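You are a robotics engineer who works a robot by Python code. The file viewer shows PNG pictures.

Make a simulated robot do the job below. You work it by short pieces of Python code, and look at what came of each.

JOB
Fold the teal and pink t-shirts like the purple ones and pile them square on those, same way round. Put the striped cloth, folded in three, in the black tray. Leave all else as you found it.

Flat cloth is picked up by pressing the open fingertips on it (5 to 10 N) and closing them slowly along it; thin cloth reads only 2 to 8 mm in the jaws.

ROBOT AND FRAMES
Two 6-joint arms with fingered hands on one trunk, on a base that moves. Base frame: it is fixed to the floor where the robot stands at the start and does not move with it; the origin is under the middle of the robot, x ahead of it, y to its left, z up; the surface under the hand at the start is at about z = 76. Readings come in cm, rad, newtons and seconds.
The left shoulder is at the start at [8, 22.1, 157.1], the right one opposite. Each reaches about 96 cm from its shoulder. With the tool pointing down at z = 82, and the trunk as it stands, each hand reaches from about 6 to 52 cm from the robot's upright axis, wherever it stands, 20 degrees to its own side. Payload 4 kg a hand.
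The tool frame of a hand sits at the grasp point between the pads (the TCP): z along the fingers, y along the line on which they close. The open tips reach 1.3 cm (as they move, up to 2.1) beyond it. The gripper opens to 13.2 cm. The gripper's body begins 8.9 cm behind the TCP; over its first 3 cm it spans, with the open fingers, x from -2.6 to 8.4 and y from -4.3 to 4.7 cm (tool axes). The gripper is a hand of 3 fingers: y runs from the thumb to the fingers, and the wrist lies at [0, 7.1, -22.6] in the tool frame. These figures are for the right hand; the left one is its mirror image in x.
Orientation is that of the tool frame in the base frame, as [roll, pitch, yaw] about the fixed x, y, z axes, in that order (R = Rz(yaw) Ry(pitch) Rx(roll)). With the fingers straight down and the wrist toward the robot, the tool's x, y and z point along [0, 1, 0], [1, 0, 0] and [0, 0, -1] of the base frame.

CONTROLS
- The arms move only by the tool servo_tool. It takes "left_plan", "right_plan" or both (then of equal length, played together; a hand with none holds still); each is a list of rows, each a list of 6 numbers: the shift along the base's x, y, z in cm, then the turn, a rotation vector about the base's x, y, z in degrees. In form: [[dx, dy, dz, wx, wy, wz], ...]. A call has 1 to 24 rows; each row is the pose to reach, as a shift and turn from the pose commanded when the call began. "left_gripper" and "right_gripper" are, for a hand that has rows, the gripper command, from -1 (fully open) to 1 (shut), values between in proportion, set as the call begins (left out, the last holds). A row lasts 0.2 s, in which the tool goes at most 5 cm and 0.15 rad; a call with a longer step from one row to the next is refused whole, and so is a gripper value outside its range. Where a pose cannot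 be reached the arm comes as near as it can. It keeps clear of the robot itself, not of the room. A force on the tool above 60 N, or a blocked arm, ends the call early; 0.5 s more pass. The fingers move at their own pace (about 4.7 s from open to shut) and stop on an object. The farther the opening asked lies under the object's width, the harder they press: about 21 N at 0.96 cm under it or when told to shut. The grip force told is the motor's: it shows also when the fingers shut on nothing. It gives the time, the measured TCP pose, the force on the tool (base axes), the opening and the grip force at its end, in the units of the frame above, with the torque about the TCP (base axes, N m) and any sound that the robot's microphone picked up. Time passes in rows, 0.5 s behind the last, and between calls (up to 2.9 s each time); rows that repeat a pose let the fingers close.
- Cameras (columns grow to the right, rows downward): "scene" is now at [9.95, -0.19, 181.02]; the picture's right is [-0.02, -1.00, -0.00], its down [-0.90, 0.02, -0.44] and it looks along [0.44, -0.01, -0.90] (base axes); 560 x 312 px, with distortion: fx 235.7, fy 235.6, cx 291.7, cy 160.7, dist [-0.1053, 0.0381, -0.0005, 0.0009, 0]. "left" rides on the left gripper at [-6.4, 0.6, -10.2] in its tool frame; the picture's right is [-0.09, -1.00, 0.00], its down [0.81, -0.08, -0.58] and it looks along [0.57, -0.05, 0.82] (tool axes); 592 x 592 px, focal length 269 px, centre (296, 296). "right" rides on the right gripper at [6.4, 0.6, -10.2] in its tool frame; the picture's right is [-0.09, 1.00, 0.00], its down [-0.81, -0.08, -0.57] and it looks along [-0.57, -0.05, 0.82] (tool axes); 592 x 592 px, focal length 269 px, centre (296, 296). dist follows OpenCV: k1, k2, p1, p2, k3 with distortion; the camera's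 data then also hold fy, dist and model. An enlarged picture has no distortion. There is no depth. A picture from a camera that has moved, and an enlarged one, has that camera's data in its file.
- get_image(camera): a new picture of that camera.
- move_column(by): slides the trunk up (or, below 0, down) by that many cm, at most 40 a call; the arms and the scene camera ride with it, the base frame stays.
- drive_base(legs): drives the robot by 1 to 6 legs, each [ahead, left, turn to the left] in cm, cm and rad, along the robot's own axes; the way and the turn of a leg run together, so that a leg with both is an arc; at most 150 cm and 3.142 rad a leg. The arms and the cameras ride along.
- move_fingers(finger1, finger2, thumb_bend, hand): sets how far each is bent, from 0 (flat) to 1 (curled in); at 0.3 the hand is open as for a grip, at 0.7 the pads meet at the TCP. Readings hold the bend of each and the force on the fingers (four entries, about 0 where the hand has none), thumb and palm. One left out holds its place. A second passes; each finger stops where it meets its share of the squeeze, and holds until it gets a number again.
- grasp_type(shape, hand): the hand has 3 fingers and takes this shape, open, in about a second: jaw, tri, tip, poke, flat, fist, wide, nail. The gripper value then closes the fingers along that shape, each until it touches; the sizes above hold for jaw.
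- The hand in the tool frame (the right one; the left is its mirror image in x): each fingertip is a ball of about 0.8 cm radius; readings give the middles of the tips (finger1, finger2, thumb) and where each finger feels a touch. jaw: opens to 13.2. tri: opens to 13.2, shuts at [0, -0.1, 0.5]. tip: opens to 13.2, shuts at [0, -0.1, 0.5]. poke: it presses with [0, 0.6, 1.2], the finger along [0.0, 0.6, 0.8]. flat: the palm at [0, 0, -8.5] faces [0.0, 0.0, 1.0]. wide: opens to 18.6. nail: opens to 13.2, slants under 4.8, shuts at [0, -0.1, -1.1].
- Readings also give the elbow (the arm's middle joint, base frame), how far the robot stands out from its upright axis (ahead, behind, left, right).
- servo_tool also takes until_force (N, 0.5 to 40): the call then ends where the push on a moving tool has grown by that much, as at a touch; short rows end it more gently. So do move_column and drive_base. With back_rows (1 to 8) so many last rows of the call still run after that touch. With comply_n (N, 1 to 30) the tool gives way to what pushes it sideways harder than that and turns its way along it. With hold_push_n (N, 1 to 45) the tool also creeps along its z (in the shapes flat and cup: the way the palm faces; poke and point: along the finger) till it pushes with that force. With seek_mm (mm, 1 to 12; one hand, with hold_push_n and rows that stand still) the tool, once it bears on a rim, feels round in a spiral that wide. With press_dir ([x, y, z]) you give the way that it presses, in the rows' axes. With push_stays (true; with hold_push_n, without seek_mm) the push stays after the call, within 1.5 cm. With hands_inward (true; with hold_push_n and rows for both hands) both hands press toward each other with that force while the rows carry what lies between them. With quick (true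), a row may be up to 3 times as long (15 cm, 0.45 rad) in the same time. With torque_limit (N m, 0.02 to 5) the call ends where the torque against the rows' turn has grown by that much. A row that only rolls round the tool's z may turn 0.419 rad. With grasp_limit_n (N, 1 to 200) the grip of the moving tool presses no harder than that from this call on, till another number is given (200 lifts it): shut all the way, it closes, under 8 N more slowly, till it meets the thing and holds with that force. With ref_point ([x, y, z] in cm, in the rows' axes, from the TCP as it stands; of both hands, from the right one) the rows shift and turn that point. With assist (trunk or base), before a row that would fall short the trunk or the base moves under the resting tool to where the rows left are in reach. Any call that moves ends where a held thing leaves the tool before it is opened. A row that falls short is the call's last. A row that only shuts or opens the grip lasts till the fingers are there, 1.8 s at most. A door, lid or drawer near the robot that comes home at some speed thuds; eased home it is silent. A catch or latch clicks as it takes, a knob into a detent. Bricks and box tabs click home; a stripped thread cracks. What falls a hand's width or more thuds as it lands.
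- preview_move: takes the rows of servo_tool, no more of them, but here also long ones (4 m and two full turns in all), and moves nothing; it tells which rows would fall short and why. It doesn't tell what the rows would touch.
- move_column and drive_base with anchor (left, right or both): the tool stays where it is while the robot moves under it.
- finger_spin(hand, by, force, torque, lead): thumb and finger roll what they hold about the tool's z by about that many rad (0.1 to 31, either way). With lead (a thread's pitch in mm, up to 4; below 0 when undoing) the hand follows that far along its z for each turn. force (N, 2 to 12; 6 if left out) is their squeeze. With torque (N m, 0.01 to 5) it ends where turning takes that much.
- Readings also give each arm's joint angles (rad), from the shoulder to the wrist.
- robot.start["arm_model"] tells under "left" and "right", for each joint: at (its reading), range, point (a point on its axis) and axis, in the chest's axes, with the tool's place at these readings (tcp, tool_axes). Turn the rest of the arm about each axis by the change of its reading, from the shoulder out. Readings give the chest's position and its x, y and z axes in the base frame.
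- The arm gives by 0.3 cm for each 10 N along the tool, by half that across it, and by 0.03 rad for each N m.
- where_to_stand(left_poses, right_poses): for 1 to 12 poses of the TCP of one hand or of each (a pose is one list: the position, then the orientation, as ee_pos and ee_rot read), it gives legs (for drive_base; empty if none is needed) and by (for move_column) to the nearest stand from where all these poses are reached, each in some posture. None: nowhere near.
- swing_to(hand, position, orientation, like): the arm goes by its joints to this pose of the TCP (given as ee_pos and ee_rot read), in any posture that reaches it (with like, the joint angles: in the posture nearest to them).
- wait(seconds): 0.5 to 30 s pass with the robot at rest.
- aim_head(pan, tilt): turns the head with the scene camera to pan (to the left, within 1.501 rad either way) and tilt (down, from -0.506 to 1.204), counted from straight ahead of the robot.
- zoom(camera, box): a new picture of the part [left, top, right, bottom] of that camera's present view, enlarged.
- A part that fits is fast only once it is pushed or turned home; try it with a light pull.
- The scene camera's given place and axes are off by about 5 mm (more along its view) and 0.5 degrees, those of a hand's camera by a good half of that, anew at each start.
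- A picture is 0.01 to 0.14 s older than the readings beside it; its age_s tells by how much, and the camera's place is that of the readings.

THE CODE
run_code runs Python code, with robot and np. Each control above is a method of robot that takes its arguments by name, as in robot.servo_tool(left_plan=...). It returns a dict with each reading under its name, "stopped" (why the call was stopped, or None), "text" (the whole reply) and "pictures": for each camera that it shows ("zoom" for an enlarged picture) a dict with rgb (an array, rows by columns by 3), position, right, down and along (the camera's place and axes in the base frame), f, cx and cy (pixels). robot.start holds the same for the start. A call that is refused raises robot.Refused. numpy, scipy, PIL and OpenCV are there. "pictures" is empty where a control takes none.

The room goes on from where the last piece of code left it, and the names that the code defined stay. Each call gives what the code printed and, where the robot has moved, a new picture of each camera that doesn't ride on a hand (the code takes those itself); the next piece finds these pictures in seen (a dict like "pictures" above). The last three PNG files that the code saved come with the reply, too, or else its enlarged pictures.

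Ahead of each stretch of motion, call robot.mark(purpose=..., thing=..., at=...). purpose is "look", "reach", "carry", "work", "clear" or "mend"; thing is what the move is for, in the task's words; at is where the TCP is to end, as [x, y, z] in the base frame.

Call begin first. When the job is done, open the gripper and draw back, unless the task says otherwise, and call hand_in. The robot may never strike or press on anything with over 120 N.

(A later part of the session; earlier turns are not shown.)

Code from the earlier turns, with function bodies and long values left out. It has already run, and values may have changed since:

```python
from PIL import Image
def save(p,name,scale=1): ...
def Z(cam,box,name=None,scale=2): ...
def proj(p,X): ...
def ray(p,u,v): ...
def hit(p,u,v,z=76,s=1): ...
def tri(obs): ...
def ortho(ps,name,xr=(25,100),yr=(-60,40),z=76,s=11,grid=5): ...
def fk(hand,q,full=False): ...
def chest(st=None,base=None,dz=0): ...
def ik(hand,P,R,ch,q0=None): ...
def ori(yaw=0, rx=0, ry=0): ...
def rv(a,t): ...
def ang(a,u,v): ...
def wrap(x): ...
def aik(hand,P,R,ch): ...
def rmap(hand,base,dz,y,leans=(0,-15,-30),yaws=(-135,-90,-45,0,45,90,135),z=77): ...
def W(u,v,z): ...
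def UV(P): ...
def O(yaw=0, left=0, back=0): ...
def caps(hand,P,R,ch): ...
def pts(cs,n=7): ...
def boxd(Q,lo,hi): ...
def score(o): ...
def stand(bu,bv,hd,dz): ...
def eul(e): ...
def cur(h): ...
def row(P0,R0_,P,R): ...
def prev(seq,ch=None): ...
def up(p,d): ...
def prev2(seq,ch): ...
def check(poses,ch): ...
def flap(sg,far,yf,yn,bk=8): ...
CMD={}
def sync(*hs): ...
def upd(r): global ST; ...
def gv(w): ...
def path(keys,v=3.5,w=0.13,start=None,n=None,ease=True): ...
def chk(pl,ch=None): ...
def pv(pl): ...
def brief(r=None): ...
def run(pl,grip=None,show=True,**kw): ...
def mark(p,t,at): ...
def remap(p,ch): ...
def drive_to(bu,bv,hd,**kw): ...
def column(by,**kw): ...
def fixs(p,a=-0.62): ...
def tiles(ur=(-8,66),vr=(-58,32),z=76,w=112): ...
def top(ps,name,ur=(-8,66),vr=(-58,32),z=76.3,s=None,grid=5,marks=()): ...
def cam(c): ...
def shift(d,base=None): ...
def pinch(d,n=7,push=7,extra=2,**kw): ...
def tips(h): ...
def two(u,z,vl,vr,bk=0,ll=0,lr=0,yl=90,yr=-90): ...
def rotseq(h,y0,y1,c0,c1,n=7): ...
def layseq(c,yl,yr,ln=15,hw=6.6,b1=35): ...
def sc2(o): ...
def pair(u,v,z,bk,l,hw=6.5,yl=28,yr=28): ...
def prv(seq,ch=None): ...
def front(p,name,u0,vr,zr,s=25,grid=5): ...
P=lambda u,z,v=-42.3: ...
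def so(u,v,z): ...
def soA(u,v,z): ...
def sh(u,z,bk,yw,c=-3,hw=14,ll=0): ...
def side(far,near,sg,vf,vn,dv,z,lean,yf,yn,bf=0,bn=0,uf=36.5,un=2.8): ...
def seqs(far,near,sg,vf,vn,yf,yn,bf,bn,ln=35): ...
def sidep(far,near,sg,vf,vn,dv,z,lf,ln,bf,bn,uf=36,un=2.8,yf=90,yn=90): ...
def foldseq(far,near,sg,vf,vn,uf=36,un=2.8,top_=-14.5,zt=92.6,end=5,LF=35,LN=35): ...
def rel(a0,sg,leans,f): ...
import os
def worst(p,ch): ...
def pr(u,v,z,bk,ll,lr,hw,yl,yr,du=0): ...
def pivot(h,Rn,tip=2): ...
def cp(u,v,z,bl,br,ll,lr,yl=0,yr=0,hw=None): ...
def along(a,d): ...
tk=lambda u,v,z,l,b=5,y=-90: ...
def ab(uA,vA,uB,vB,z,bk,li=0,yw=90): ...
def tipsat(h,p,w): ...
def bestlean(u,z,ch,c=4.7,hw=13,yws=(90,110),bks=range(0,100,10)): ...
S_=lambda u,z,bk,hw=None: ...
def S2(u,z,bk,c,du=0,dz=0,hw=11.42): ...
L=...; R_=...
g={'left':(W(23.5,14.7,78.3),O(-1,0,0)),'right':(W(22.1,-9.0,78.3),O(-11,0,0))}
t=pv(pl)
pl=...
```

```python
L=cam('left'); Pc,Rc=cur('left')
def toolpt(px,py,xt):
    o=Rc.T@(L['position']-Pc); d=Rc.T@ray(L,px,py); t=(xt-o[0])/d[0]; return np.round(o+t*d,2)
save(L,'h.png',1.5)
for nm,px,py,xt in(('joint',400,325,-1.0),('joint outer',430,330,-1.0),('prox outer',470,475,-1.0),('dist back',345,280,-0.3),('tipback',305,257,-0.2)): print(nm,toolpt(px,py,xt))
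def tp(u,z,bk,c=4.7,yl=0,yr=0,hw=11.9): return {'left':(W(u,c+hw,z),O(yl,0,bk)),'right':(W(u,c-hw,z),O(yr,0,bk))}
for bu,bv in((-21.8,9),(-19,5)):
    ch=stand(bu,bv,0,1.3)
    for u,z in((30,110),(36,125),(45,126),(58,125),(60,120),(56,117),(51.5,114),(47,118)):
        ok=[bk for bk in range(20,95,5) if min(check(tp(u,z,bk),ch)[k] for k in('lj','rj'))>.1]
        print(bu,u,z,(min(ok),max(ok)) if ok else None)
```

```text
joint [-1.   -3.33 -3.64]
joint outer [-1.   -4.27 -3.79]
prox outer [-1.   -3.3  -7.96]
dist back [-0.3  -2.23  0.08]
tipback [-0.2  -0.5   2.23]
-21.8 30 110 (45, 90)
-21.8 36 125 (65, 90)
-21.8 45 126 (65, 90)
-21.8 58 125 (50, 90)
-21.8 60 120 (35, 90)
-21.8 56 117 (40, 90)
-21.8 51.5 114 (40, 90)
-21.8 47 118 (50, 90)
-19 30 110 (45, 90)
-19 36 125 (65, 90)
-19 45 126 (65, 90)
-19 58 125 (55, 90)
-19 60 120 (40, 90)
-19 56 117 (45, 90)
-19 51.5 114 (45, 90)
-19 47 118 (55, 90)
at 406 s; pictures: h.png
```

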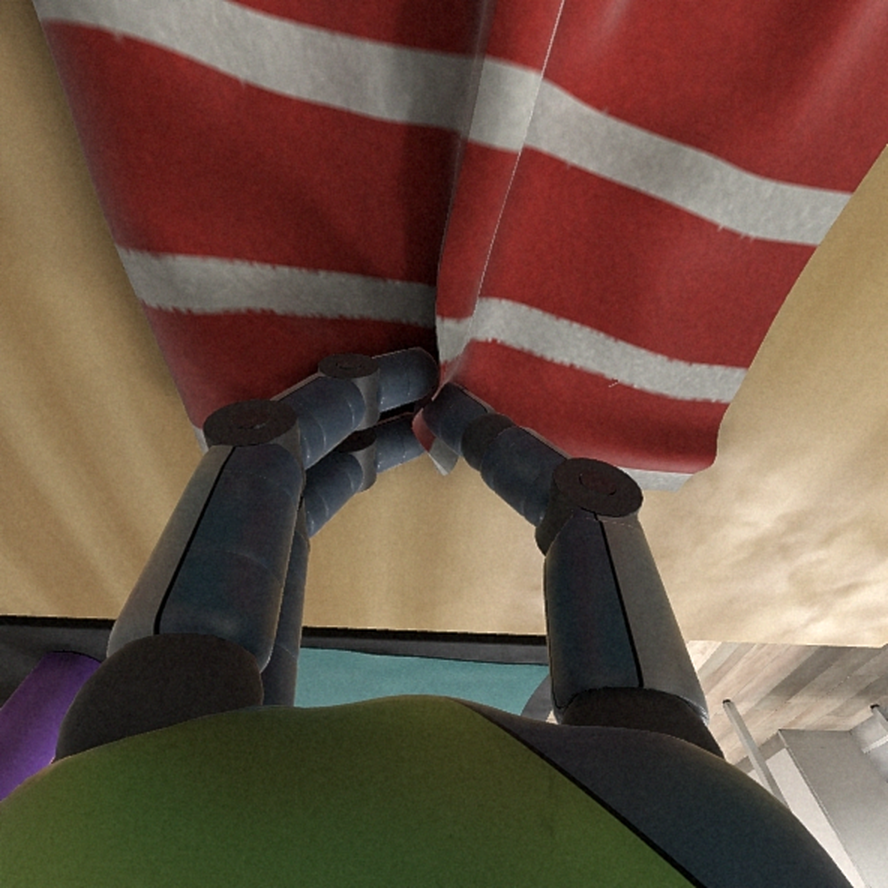

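```python
mark('carry','striped cloth',W(51.8,4.7,114))
r=column(3.3)
k1={'left':(W(23.5,14.9,88),O(0,0,24)),'right':(W(22.6,-8.9,88),O(-9,0,24))}
pl=path([k1,tp(24,99,46,3.5,0,-6)],v=2.6,w=.11)
print(chk(pl)); t=pv(pl); print(t)
if 'every row' in t:
    r=run(pl)
    L=cam('left');R_=cam('right')
    Image.fromarray(np.hstack([L['rgb'],R_['rgb']]).astype(np.uint8)).save('h.png')
    c=Z('scene',[250,145,360,215],'c.png',2)
```

```text
chest [18.04, 15.05, 158.25] None
(10, {})
every row is in reach
t=409.6 stop=None
 l uvz=[23.96 15.48 99.1 ] F=[0.9, -2.4, -0.7] w=0.00 ff=21.2 fing=[0.0, 0.0, 0.0, 0.0, 0.0, 0.0]
 r uvz=[23.96 -8.31 99.08] F=[-0.6, 1.8, -3.1] w=0.13 ff=20.9 fing=[0.0, 0.0, 0.0, 0.1, 0.0, 0.1]
at 410 s; pictures: scene, h.png, c.png
```

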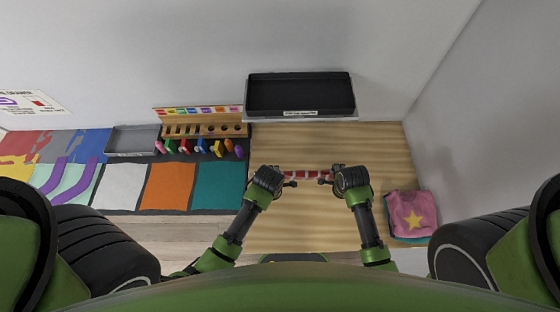

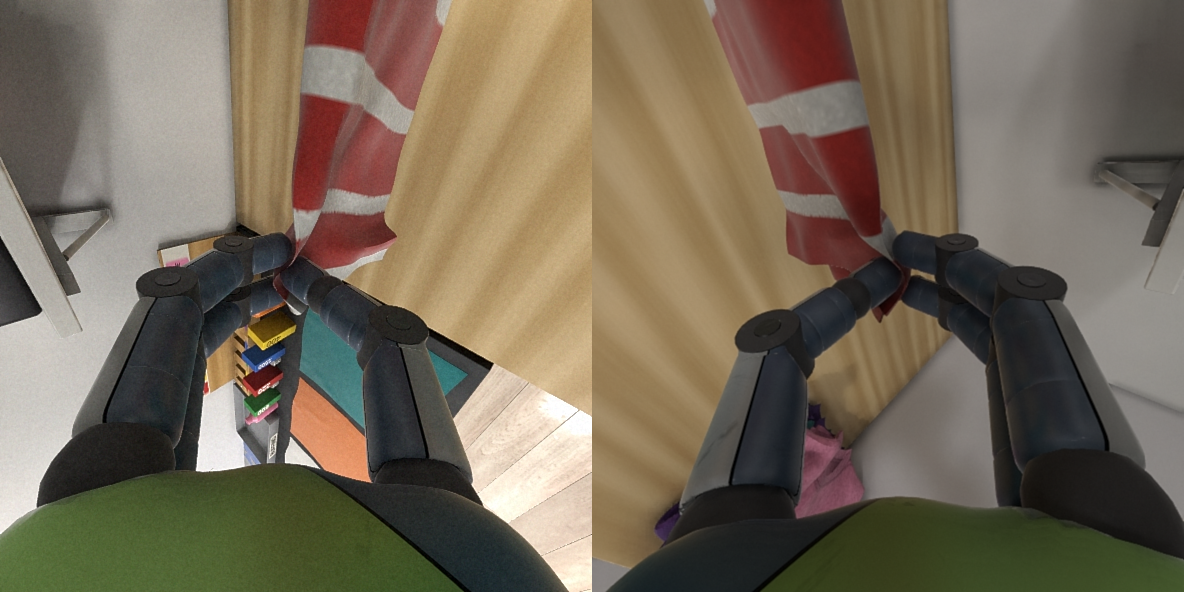

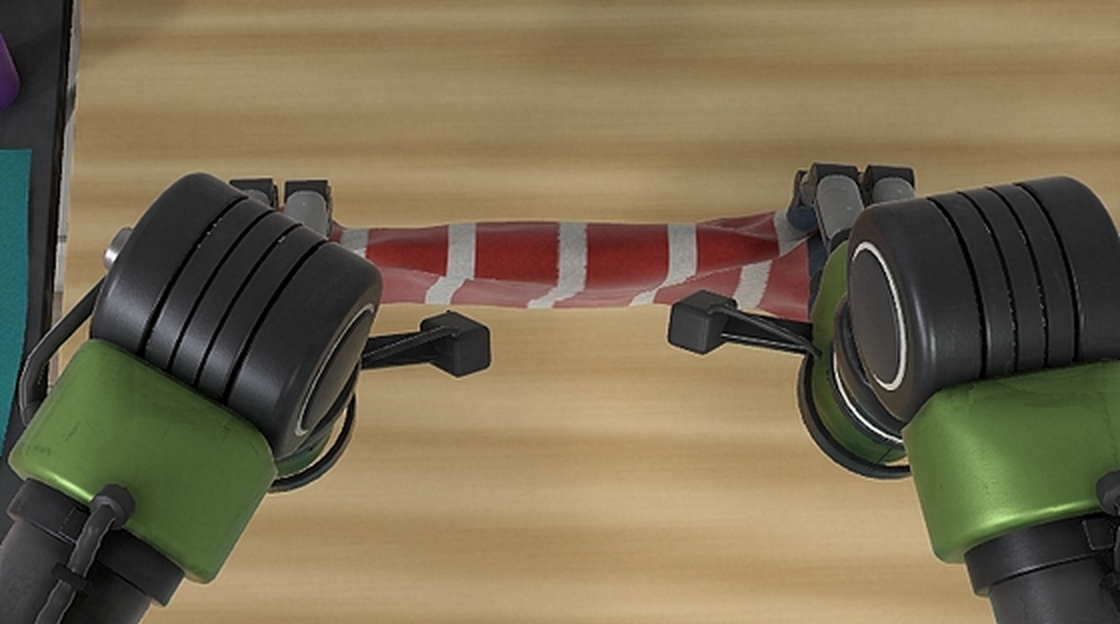

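```python
T=lambda u,z,bk,c=4.7: tp(u,z,bk,c,0,-5)
pl=path([T(28,115,65,4.2),T(36,126,76),T(48,127,73),T(57.5,125,64)],v=3.2,w=.11)
print(chk(pl)); t=pv(pl); print(t)
lay=[T(59.5,121.5,56),T(58.5,119.2,53),T(55.5,116.6,49),T(51.8,114,45)]
print(prv(lay))
if 'every row' in t:
    r=run(pl)
    L=cam('left');R_=cam('right')
    Image.fromarray(np.hstack([L['rgb'],R_['rgb']]).astype(np.uint8)).save('h.png')
    c=Z('scene',[235,50,365,130],'c.png',2)
```

```text
(18, {'lwall': (4.9, 17), 'rj': (0.21, 8, 3), 'rwall': (4.9, 17)})
every row is in reach
every row is in reach
t=414.6 stop=None
 l uvz=[ 57.41  16.68 125.15] F=[1.8, -3.3, -0.1] w=0.00 ff=21.0 fing=[0.0, 0.0, 0.1, 0.0, 0.0, 0.0]
 r uvz=[ 57.48  -7.13 125.08] F=[-1.2, 2.1, -3.9] w=0.11 ff=20.9 fing=[0.1, 0.1, 0.1, 0.0, 0.0, 0.0]
at 415 s; pictures: scene, h.png, c.png
```

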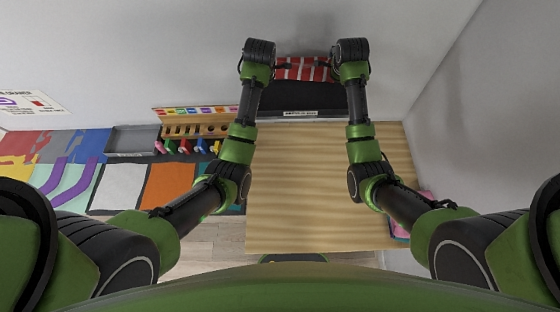

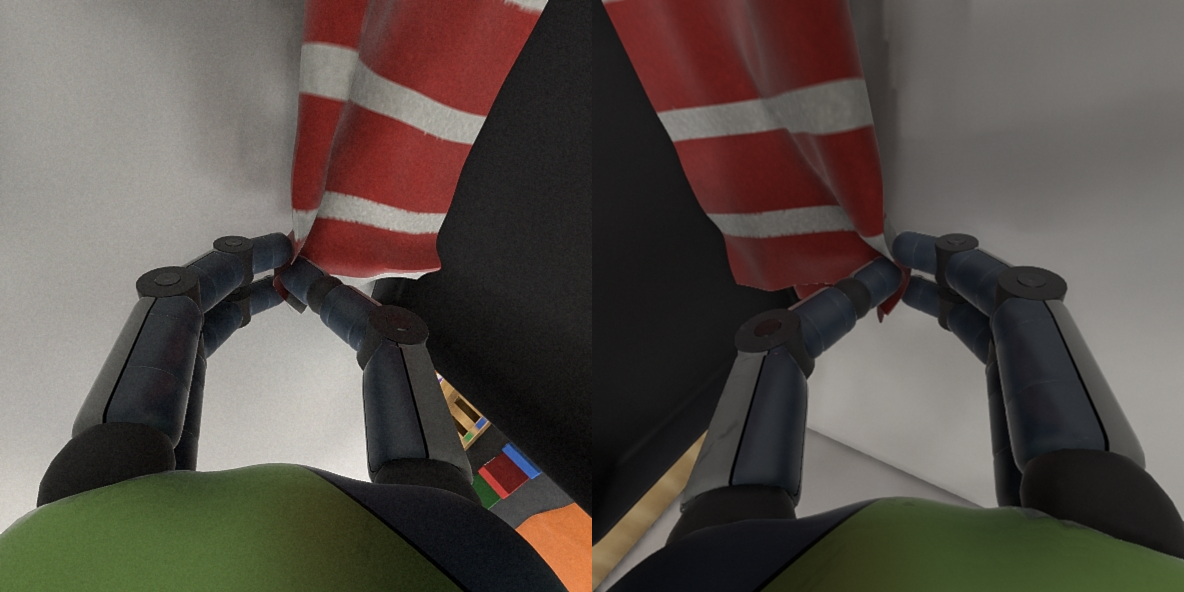

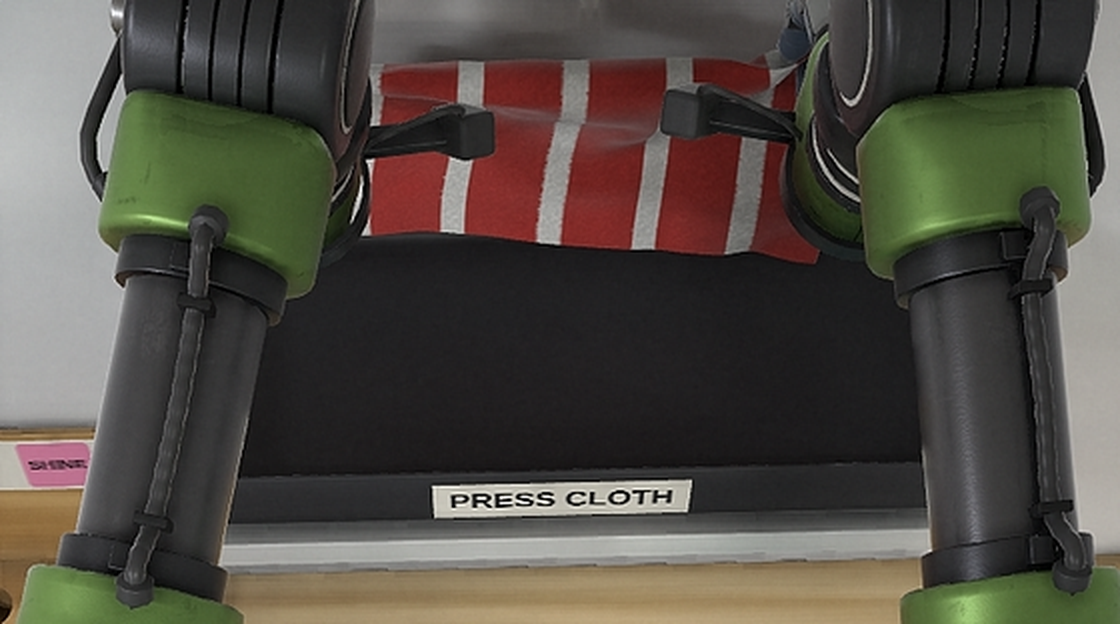

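```python
cs=fixs(c)
for k,o in {'s3':[(cs,452/2,233/2),(L,479,130)],'s5':[(cs,644/2,250/2),(R_,72,127)],'s6':[(cs,738/2,253/2),(R_,123,224)],'cor':[(cs,817/2,262/2),(R_,143,283)],'s4':[(cs,548/2,243/2),(L,543,3),(R_,8,-2)]}.items():
    X,e=tri(o); print(k,UV(X),e)
print(UV(hit(cs,560,473,112.3,2)),UV(hit(cs,560,532,107.7,2)))
```

```text
s3 [ 61.14  10.27 111.56] [0.15, 0.15]
s5 [ 58.66   0.2  112.65] [0.29, 0.29]
s6 [ 59.31  -5.16 111.42] [0.07, 0.07]
cor [ 58.35  -9.3  111.57] [0.07, 0.07]
s4 [ 59.6    5.25 112.37] [0.29, 0.4, 0.28]
[ 44.15   4.95 112.3 ] [ 43.99   4.84 107.7 ]
at 415 s; pictures: none, as the robot has not moved
```

```python
pl=path([T(59.2,123.3,60),T(58.6,121.4,57),T(55.2,118,52),T(52,115.4,47),T(50.3,114.4,44)],v=1.5,w=.1)
t=pv(pl); print(t)
if 'every row' in t:
    r=run(pl)
    L=cam('left');R_=cam('right')
    Image.fromarray(np.hstack([L['rgb'],R_['rgb']]).astype(np.uint8)).save('h.png')
    c=Z('scene',[235,55,365,130],'c.png',2)
    top(fixs(c),'t.png',(40,68),(-20,30),z=108.8,grid=2)
```

```text
every row is in reach
t=418.3 stop=None
 l uvz=[ 50.22  16.68 114.49] F=[0.8, -2.5, 0.2] w=0.00 ff=21.4 fing=[0.1, 0.0, 0.0, 0.0, 0.1, 0.0]
 r uvz=[ 50.26  -7.09 114.45] F=[0.0, 2.2, -2.2] w=0.11 ff=21.0 fing=[0.0, 0.0, 0.1, 0.1, 0.0, 0.1]
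at 418 s; pictures: scene, h.png, c.png, t.png
```

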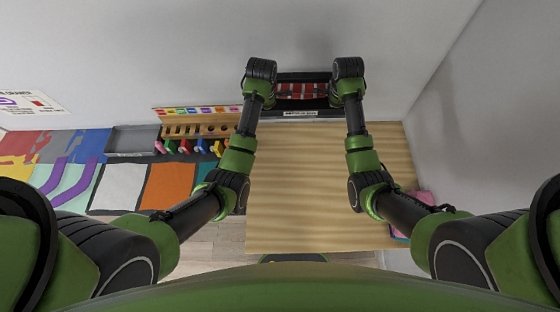

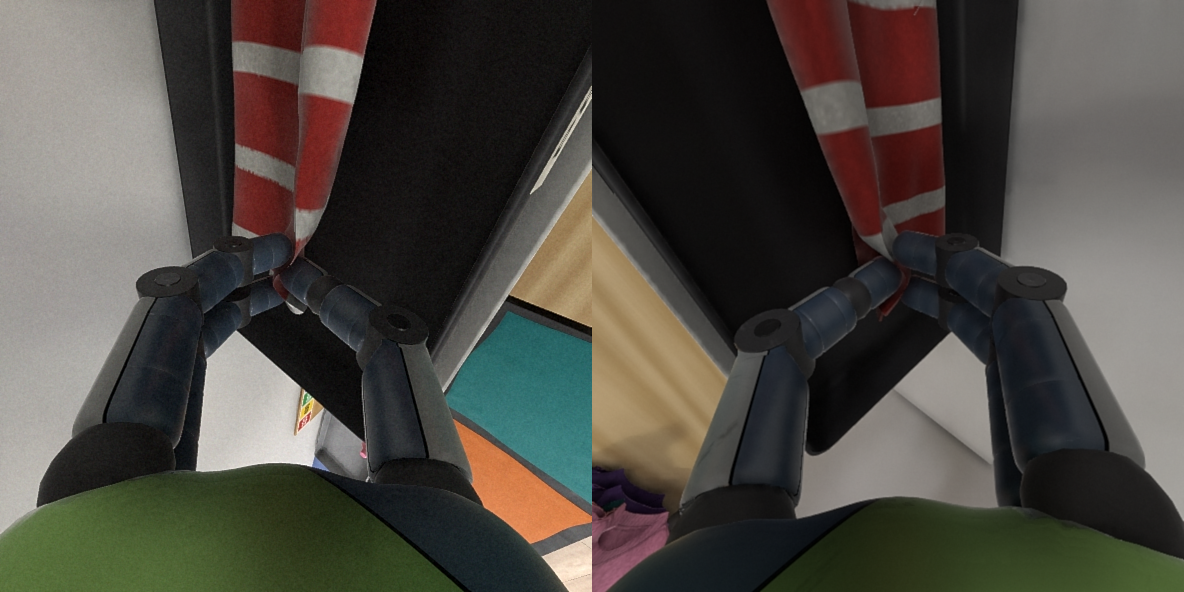

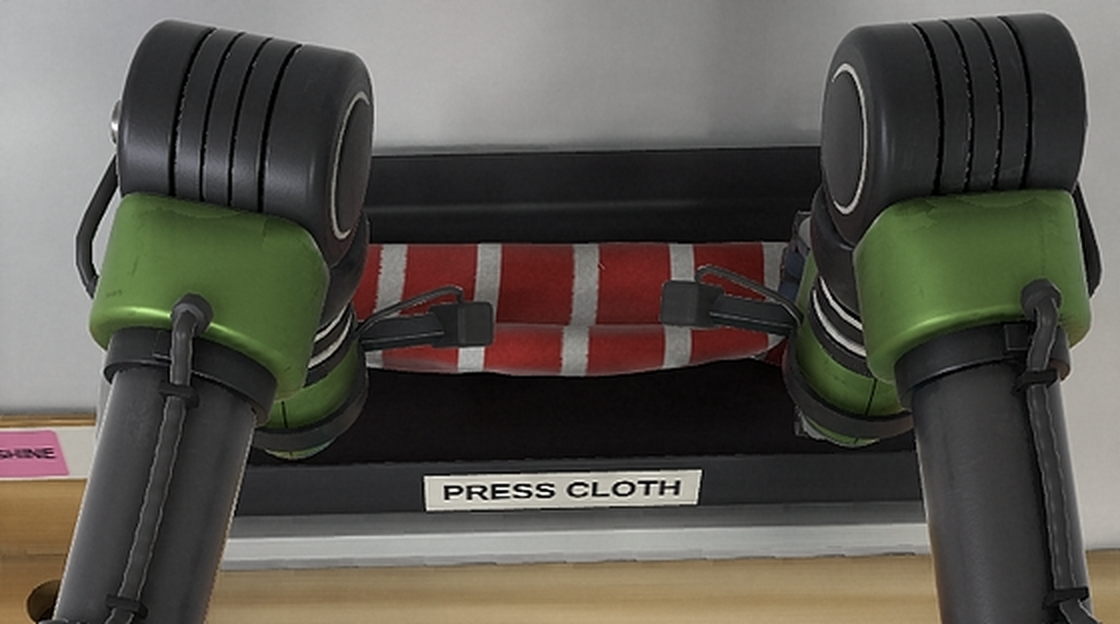

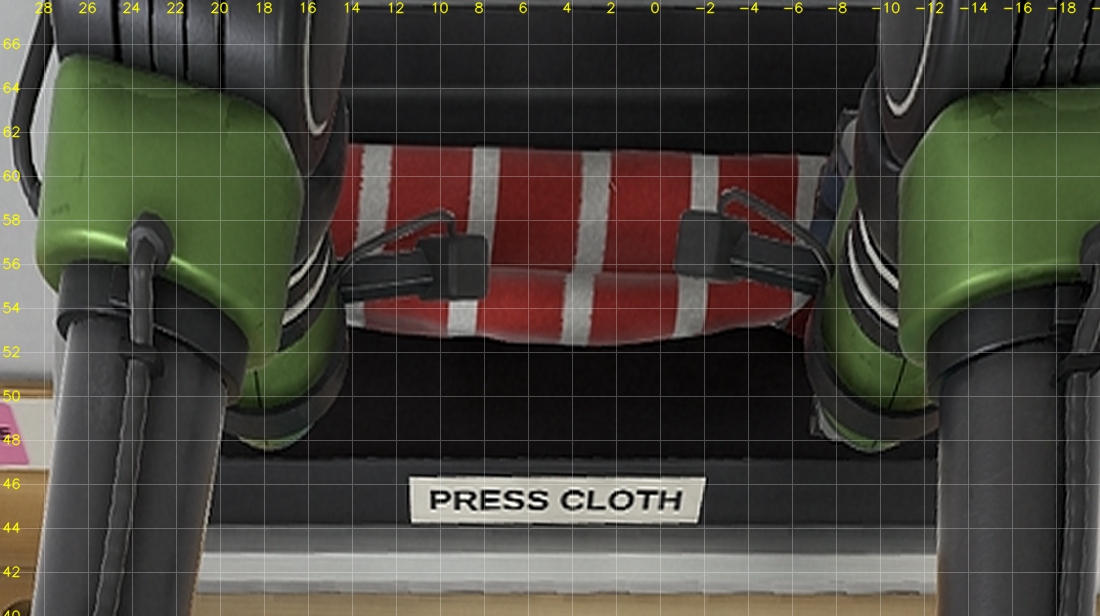

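```python
a=Z('left',[190,60,430,330]);b=Z('right',[170,60,410,330])
im=np.hstack([a['rgb'],b['rgb']]).astype(float); Image.fromarray(np.clip(255*(im/255)**0.6,0,255).astype(np.uint8)).save('h.png')
c=Z('scene',[270,75,340,115]); Image.fromarray(np.clip(255*(np.asarray(c['rgb'])/255)**0.6,0,255).astype(np.uint8)).resize((1120,624),Image.LANCZOS).save('c.png')
```

```text
at 418 s; pictures: h.png, c.png
```

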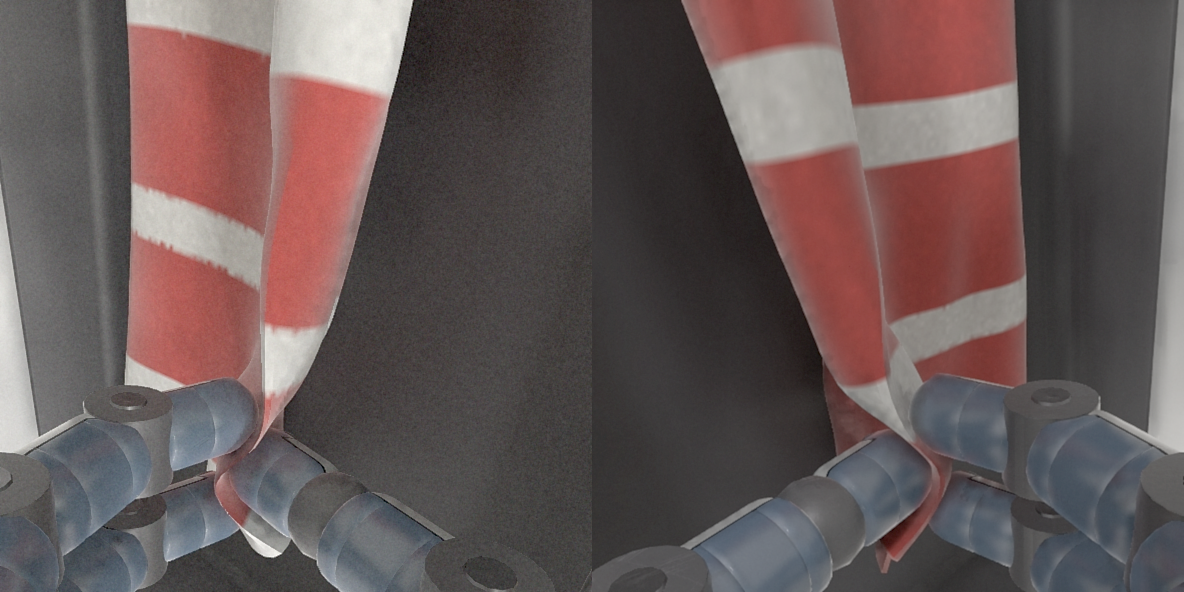

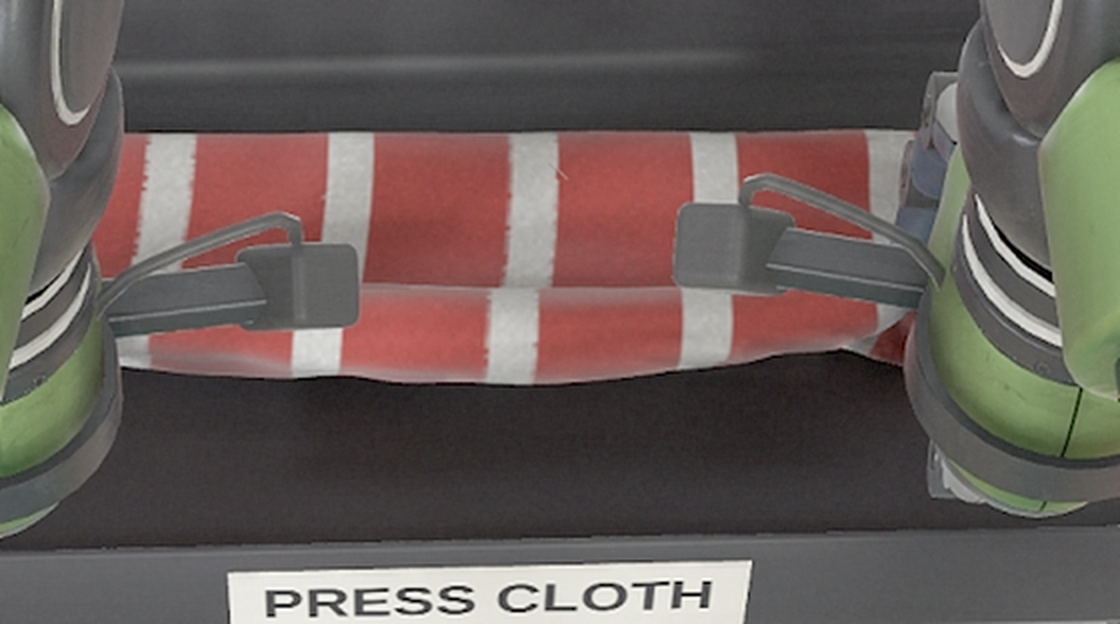

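```python
pl=path([T(48.9,114.2,44)],v=0.8)
a0=pl[-1]
openrows=[along(a0,(0,1.2*f,0)) for f in (.15,.4,.65,.85,1)]
o1=openrows[-1]
k0=shift({h:(-3.2,0,0.5) for h in o1},o1)
pl2=path([k0,tp(40,120,60,4.7,5,-8,13.5)],v=2.0,start=o1)
t=pv(pl+openrows[-1:]+pl2); print(t,UV(o1['left'][0]))
if 'every row' in t:
    r=run(pl)
    mark('clear','striped cloth',W(40,4.7,120))
    r=run(openrows,grip={'left':2.4,'right':2.4},show=False)
    r=run(pl2)
    L=cam('left');R_=cam('right')
    Image.fromarray(np.hstack([L['rgb'],R_['rgb']]).astype(np.uint8)).save('h.png')
    c=Z('scene',[235,55,365,130],'c.png',2)
    top(fixs(c),'t.png',(40,68),(-20,30),z=109.3,grid=2)
```

```text
every row is in reach [ 49.76  16.6  115.03]
t=419.2 stop=None
 l uvz=[ 48.86  16.65 114.33] F=[1.2, -2.5, 0.5] w=0.00 ff=21.0 fing=[0.1, 0.0, 0.1, 0.0, 0.0, 0.0]
 r uvz=[ 48.87  -7.13 114.31] F=[0.3, 2.5, -2.3] w=0.11 ff=20.6 fing=[0.0, 0.0, 0.0, 0.0, 0.0, 0.1]
t=424.1 stop=None
 l uvz=[ 39.93  18.3  120.11] F=[1.3, -2.4, -0.3] w=2.56 ff=0.1 fing=[0.1, 0.0, 0.0, 0.0, 0.1, 0.0]
 r uvz=[ 39.86  -8.72 120.14] F=[-1.0, 1.8, -3.4] w=2.37 ff=0.1 fing=[0.0, 0.0, 0.0, 0.0, 0.1, 0.0]
at 424 s; pictures: scene, h.png, c.png, t.png
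```

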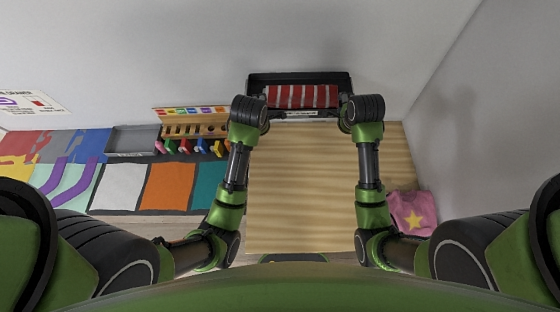

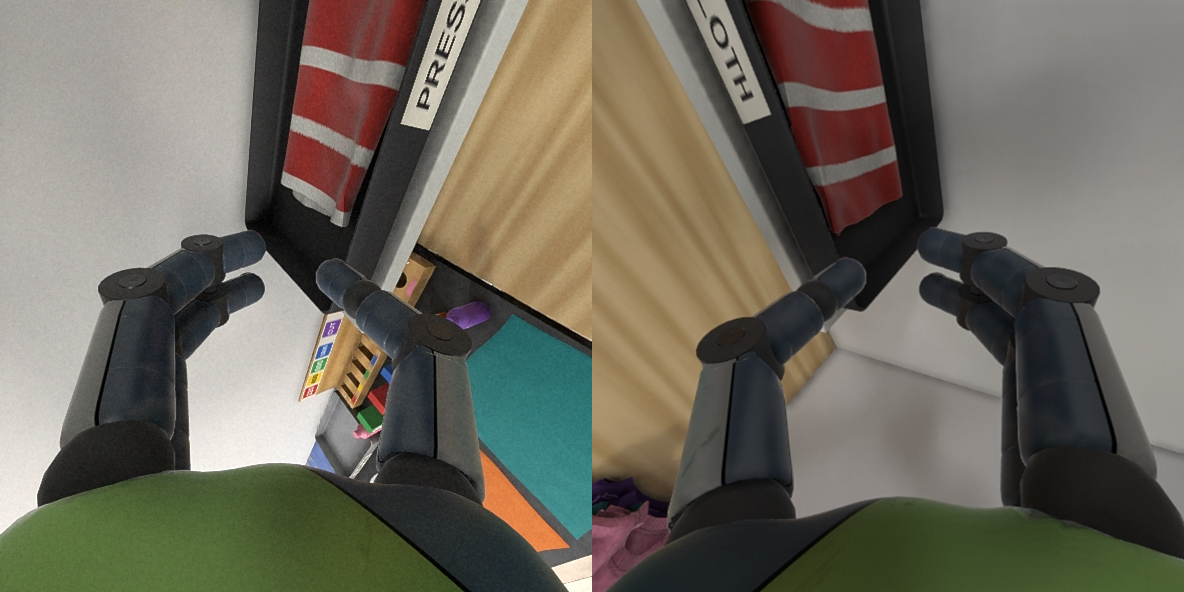

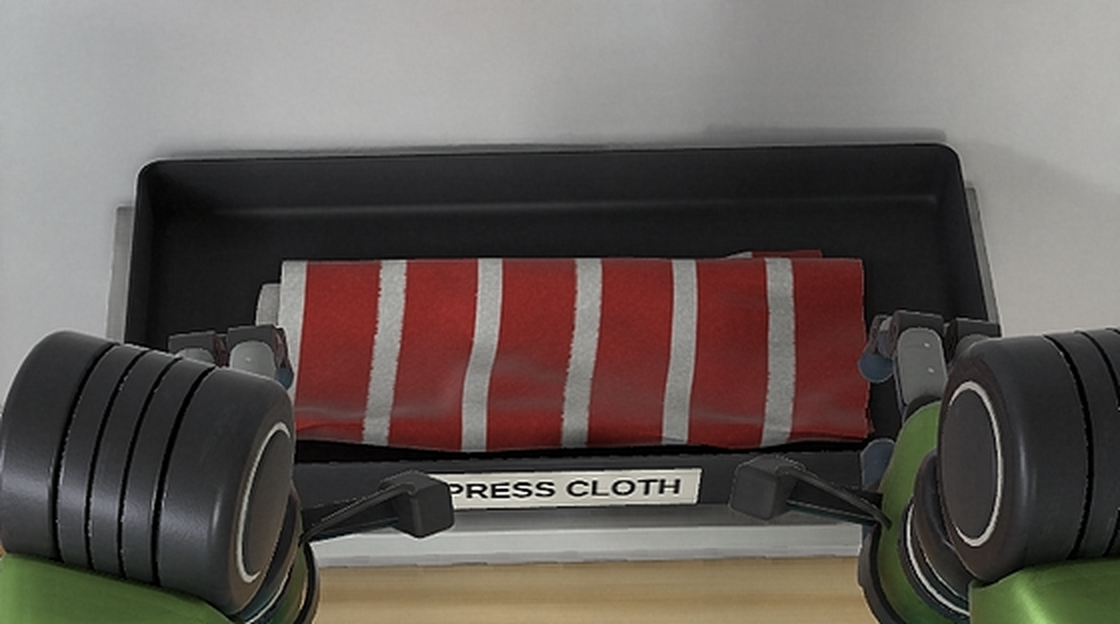

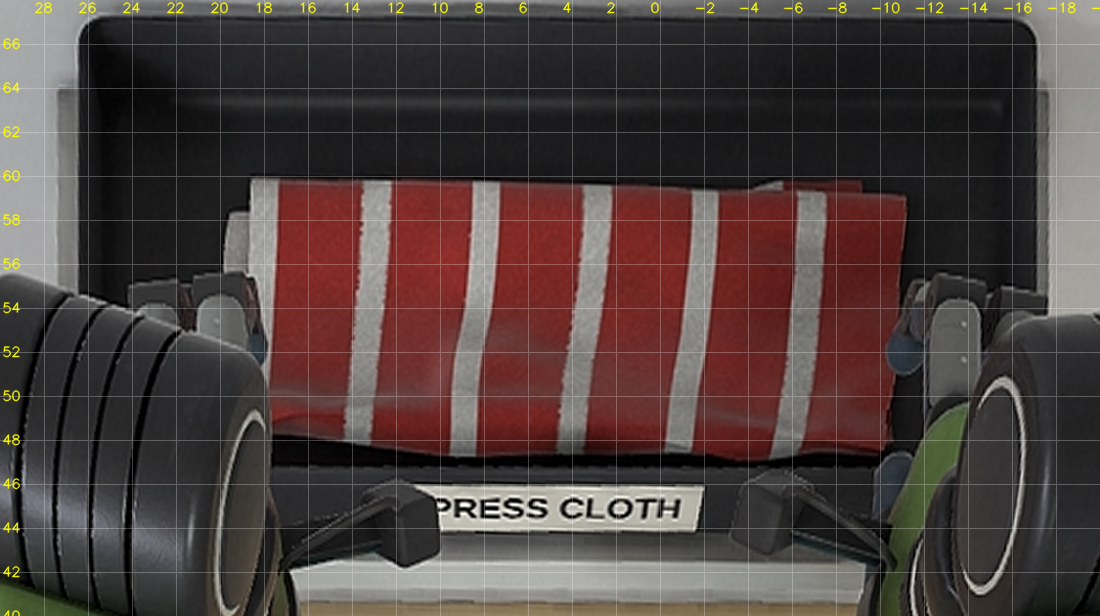

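```python
cs=fixs(c)
for k,o in {'farL':[(cs,282/2,261/2),(L,281,184)],'farR':[(cs,863/2,260/2),(R_,311,196)],'nearR':[(cs,868/2,436/2),(R_,246,234)],'s2far':[(cs,394/2,260/2),(L,291,122)],'s2near':[(cs,376/2,443/2),(L,370,160)],'s3near':[(cs,474/2,451/2),(L,401,78)],'s6near':[(cs,775/2,445/2),(R_,215,178)],'s5near':[(cs,675/2,442/2),(R_,186,95)]}.items():
    X,e=tri(o); print(k,UV(X),e)
a=Z('left',[230,0,470,260]);b=Z('right',[140,0,380,260])
im=np.hstack([a['rgb'],b['rgb']]).astype(float); Image.fromarray(np.clip(255*(im/255)**0.7,0,255).astype(np.uint8)).save('h.png')
```

```text
farL [ 57.01  18.38 112.14] [0.17, 0.17]
farR [ 56.29 -10.31 112.18] [0.16, 0.16]
nearR [ 45.72  -9.45 111.98] [0.24, 0.24]
s2far [ 57.45  12.93 111.69] [0.22, 0.22]
s2near [ 44.46  13.55 113.48] [0.14, 0.14]
s3near [ 47.19   9.13 109.83] [0.3, 0.3]
s6near [ 44.32  -4.89 112.85] [0.08, 0.08]
s5near [ 45.54  -0.5  111.72] [0.03, 0.03]
at 424 s; pictures: h.png
```

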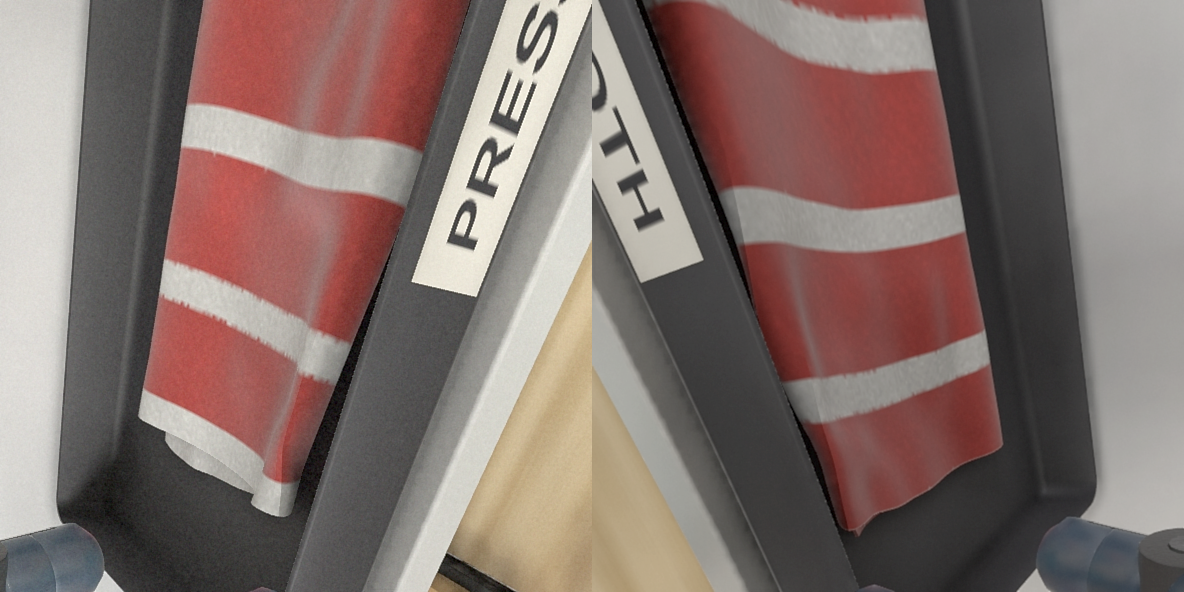

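```python
for z in (108.5,109.5,110.5,111.5,112.5):
    A_=UV(hit(L,281,184,z));B_=UV(hit(R_,311,196,z));C_=UV(hit(L,345,226,z));D_=UV(hit(R_,246,234,z))
    print(z,A_[:2],B_[:2],round(A_[1]-B_[1],1),'| near',C_[:2],D_[:2],round(C_[1]-D_[1],1), '| scene far',UV(hit(cs,282,261,z,2))[:2],UV(hit(cs,863,260,z,2))[:2])
print('rim far corners',[UV(hit(L,246,226,z))[:2] for z in(112,112.5)],[UV(hit(R_,351,222,z))[:2] for z in(112,112.5)])
print('rim near corners',[UV(hit(L,325,311,z))[:2] for z in(112,112.5)],[UV(hit(R_,268,309,z))[:2] for z in(112,112.5)])
```

```text
108.5 [63.43 20.22] [ 62.65 -12.16] 32.4 | near [49.99 20.23] [ 49.38 -11.05] 31.3 | scene far [60.69 18.73] [ 59.79 -11.47]
109.5 [61.63 19.75] [ 60.94 -11.63] 31.4 | near [48.95 19.76] [ 48.42 -10.57] 30.3 | scene far [59.71 18.6 ] [ 58.82 -11.2 ]
110.5 [59.83 19.28] [ 59.23 -11.08] 30.4 | near [47.92 19.29] [ 47.44 -10.09] 29.4 | scene far [58.73 18.46] [ 57.85 -10.93]
111.5 [58.03 18.82] [ 57.52 -10.54] 29.4 | near [46.87 18.82] [46.47 -9.61] 28.4 | scene far [57.74 18.32] [ 56.88 -10.65]
112.5 [56.24 18.35] [ 55.83 -10.  ] 28.4 | near [45.84 18.36] [45.49 -9.13] 27.5 | scene far [56.76 18.19] [ 55.92 -10.37]
rim far corners [array([65.35, 26.55]), array([64.17, 26.04])] [array([ 66.21, -17.32]), array([ 65.03, -16.82])]
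rim near corners [array([45.72, 26.46]), array([45.22, 25.96])] [array([ 45.4 , -16.39]), array([ 44.93, -15.92])]
at 424 s; pictures: none, as the robot has not moved
```

```python
fin=tp(24,108,52,7,15,-15,13.5)
pl=path([tp(32,116,60,6,9,-11,13.5),fin],v=2.4,w=.1)
print(chk(pl)); t=pv(pl); print(t)
if 'every row' in t:
    mark('clear','striped cloth',W(24,7,108))
    r=run(pl,grip={'left':13.2,'right':13.2})
    c=Z('scene',[370,180,455,255],'c.png',2)
    d=Z('scene',[235,55,365,130],'d.png',2)
    R_=cam('right'); save(R_,'h.png',1.4)
```

```text
(10, {'lj': (0.21, 0, 5), 'rj': (0.21, 0, 5)})
every row is in reach
t=426.7 stop=None
 l uvz=[ 23.88  20.56 108.09] F=[1.3, -1.9, -0.8] w=13.17 ff=0.1 fing=[0.0, 0.0, 0.1, 0.0, 0.0, 0.0]
 r uvz=[ 23.88  -6.42 108.16] F=[-0.6, 1.5, -2.9] w=13.21 ff=0.1 fing=[0.1, 0.0, 0.0, 0.0, 0.1, 0.1]
at 427 s; pictures: scene, c.png, d.png, h.png
```

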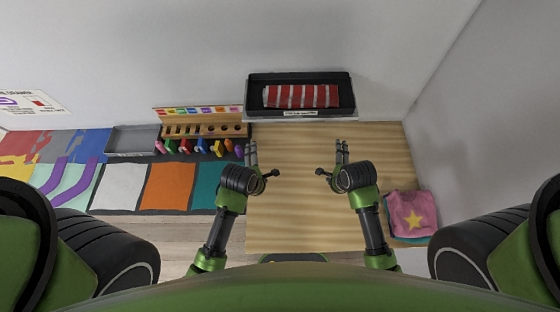

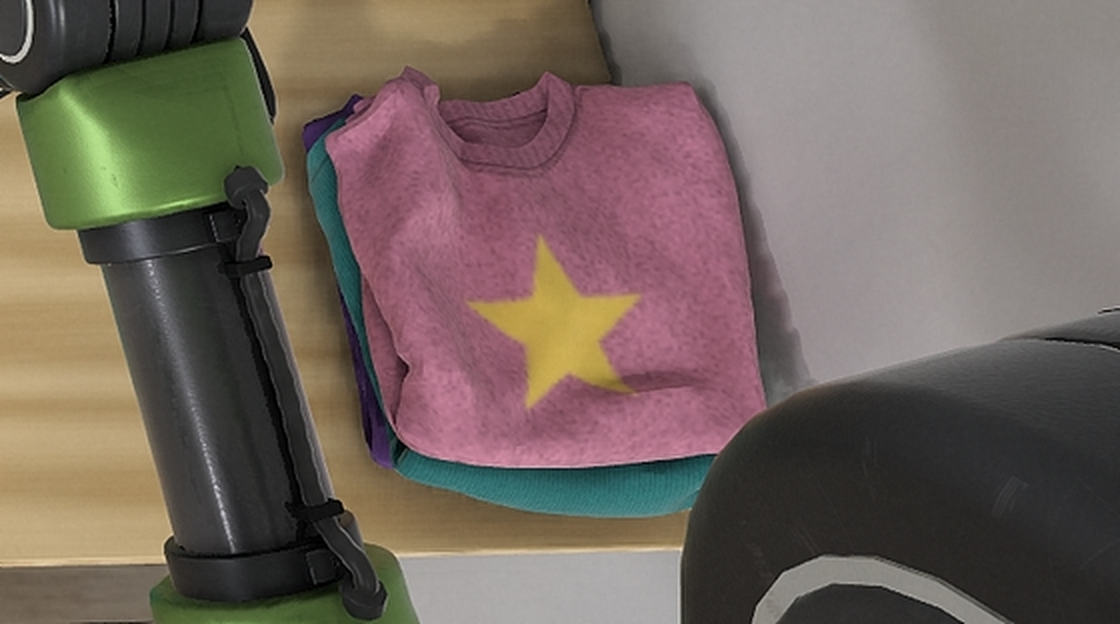

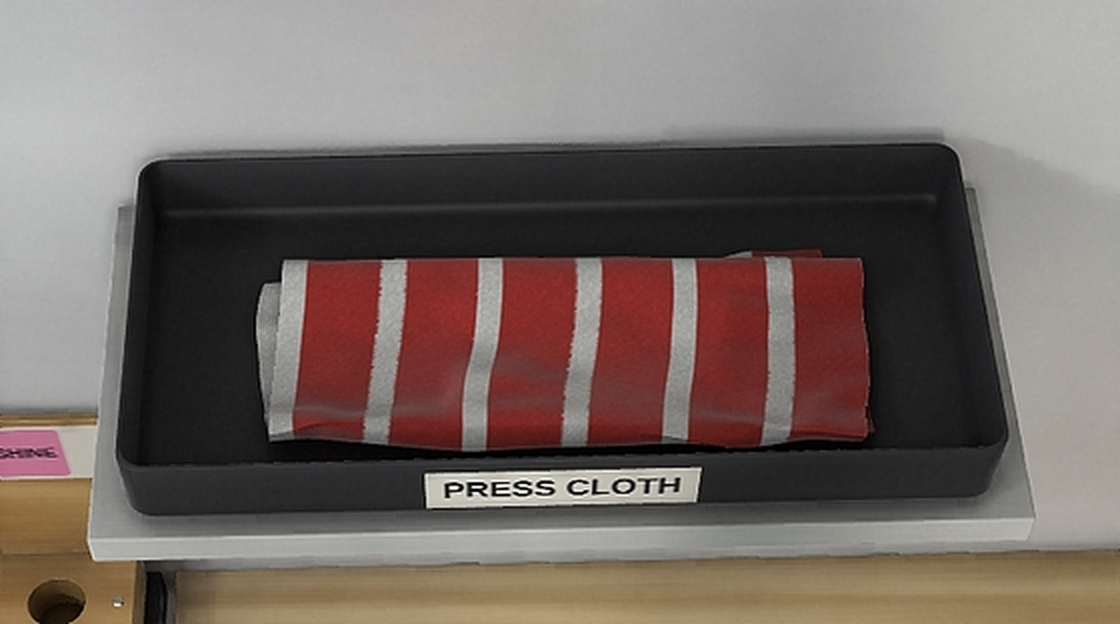

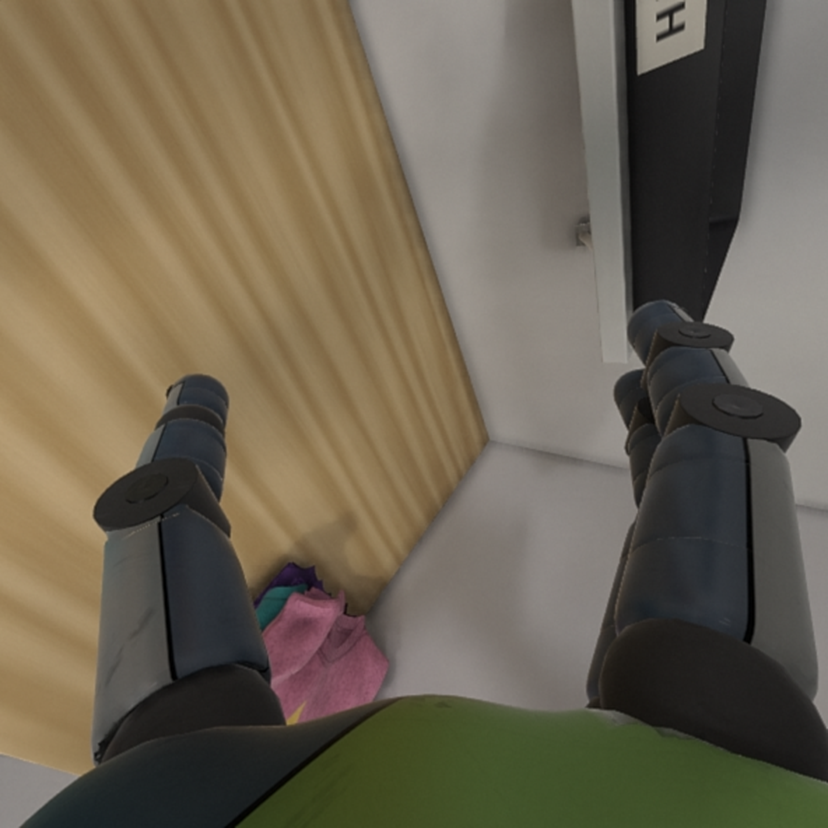

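```python
S0=fixs(robot.start['pictures']['scene']); S1=fixs(cam('scene'))
A_=top(S0,None,(5,66),(26,110),z=77,s=8,grid=0); B_=top(S1,None,(5,66),(26,110),z=77,s=8,grid=0)
C_=top(S0,None,(38,70),(-22,32),z=112.4,s=12.45,grid=0); D_=top(S1,None,(38,70),(-22,32),z=112.4,s=12.45,grid=0)
w=min(A_.shape[1],C_.shape[1])
Image.fromarray(np.vstack([np.hstack([A_[:,:w],B_[:,:w]]),np.hstack([C_[:,:w],D_[:,:w]])])).save('cmp.png')
```

```text
at 427 s; pictures: cmp.png
```

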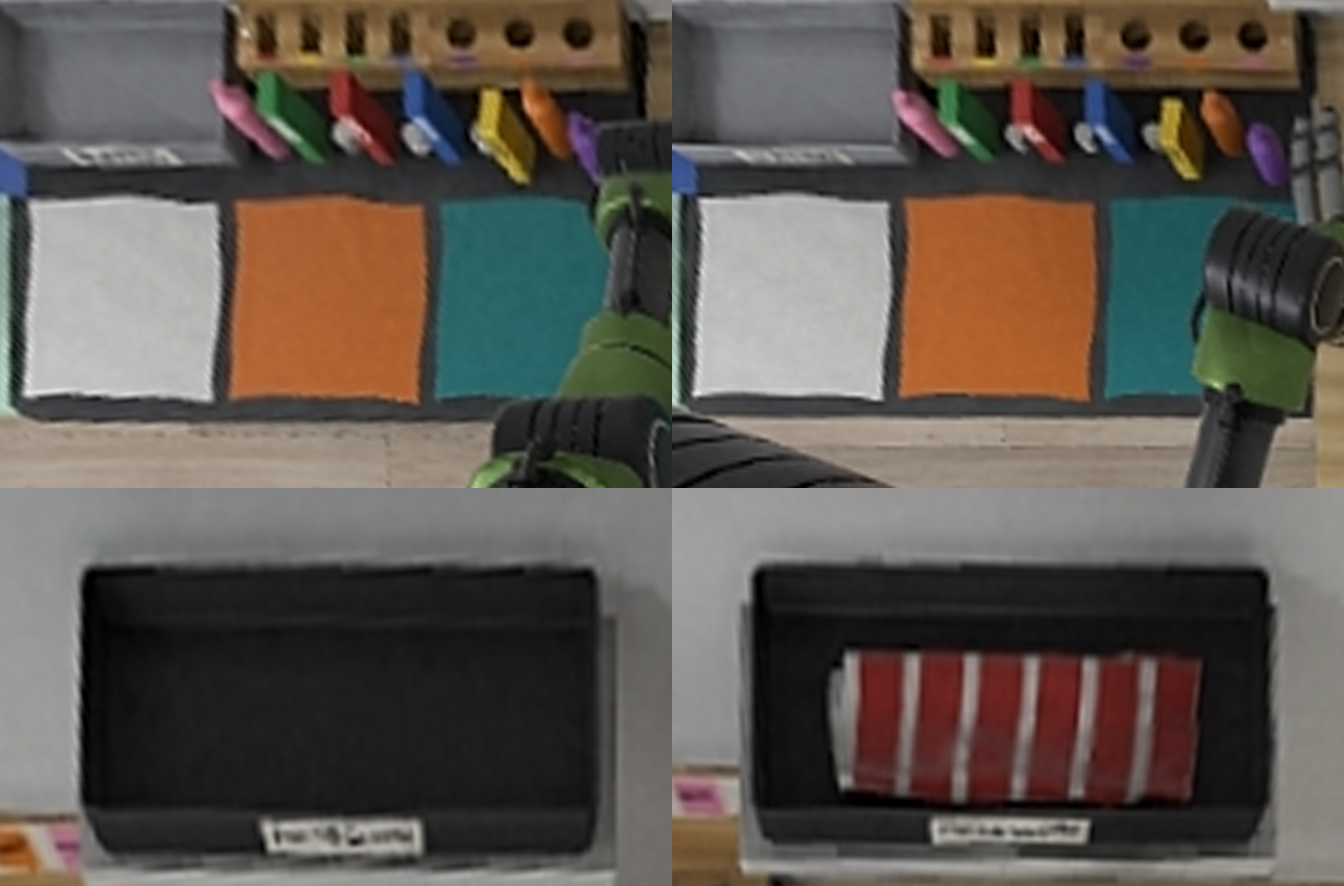

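Request:
hand_in()

```text
Handed in.
```

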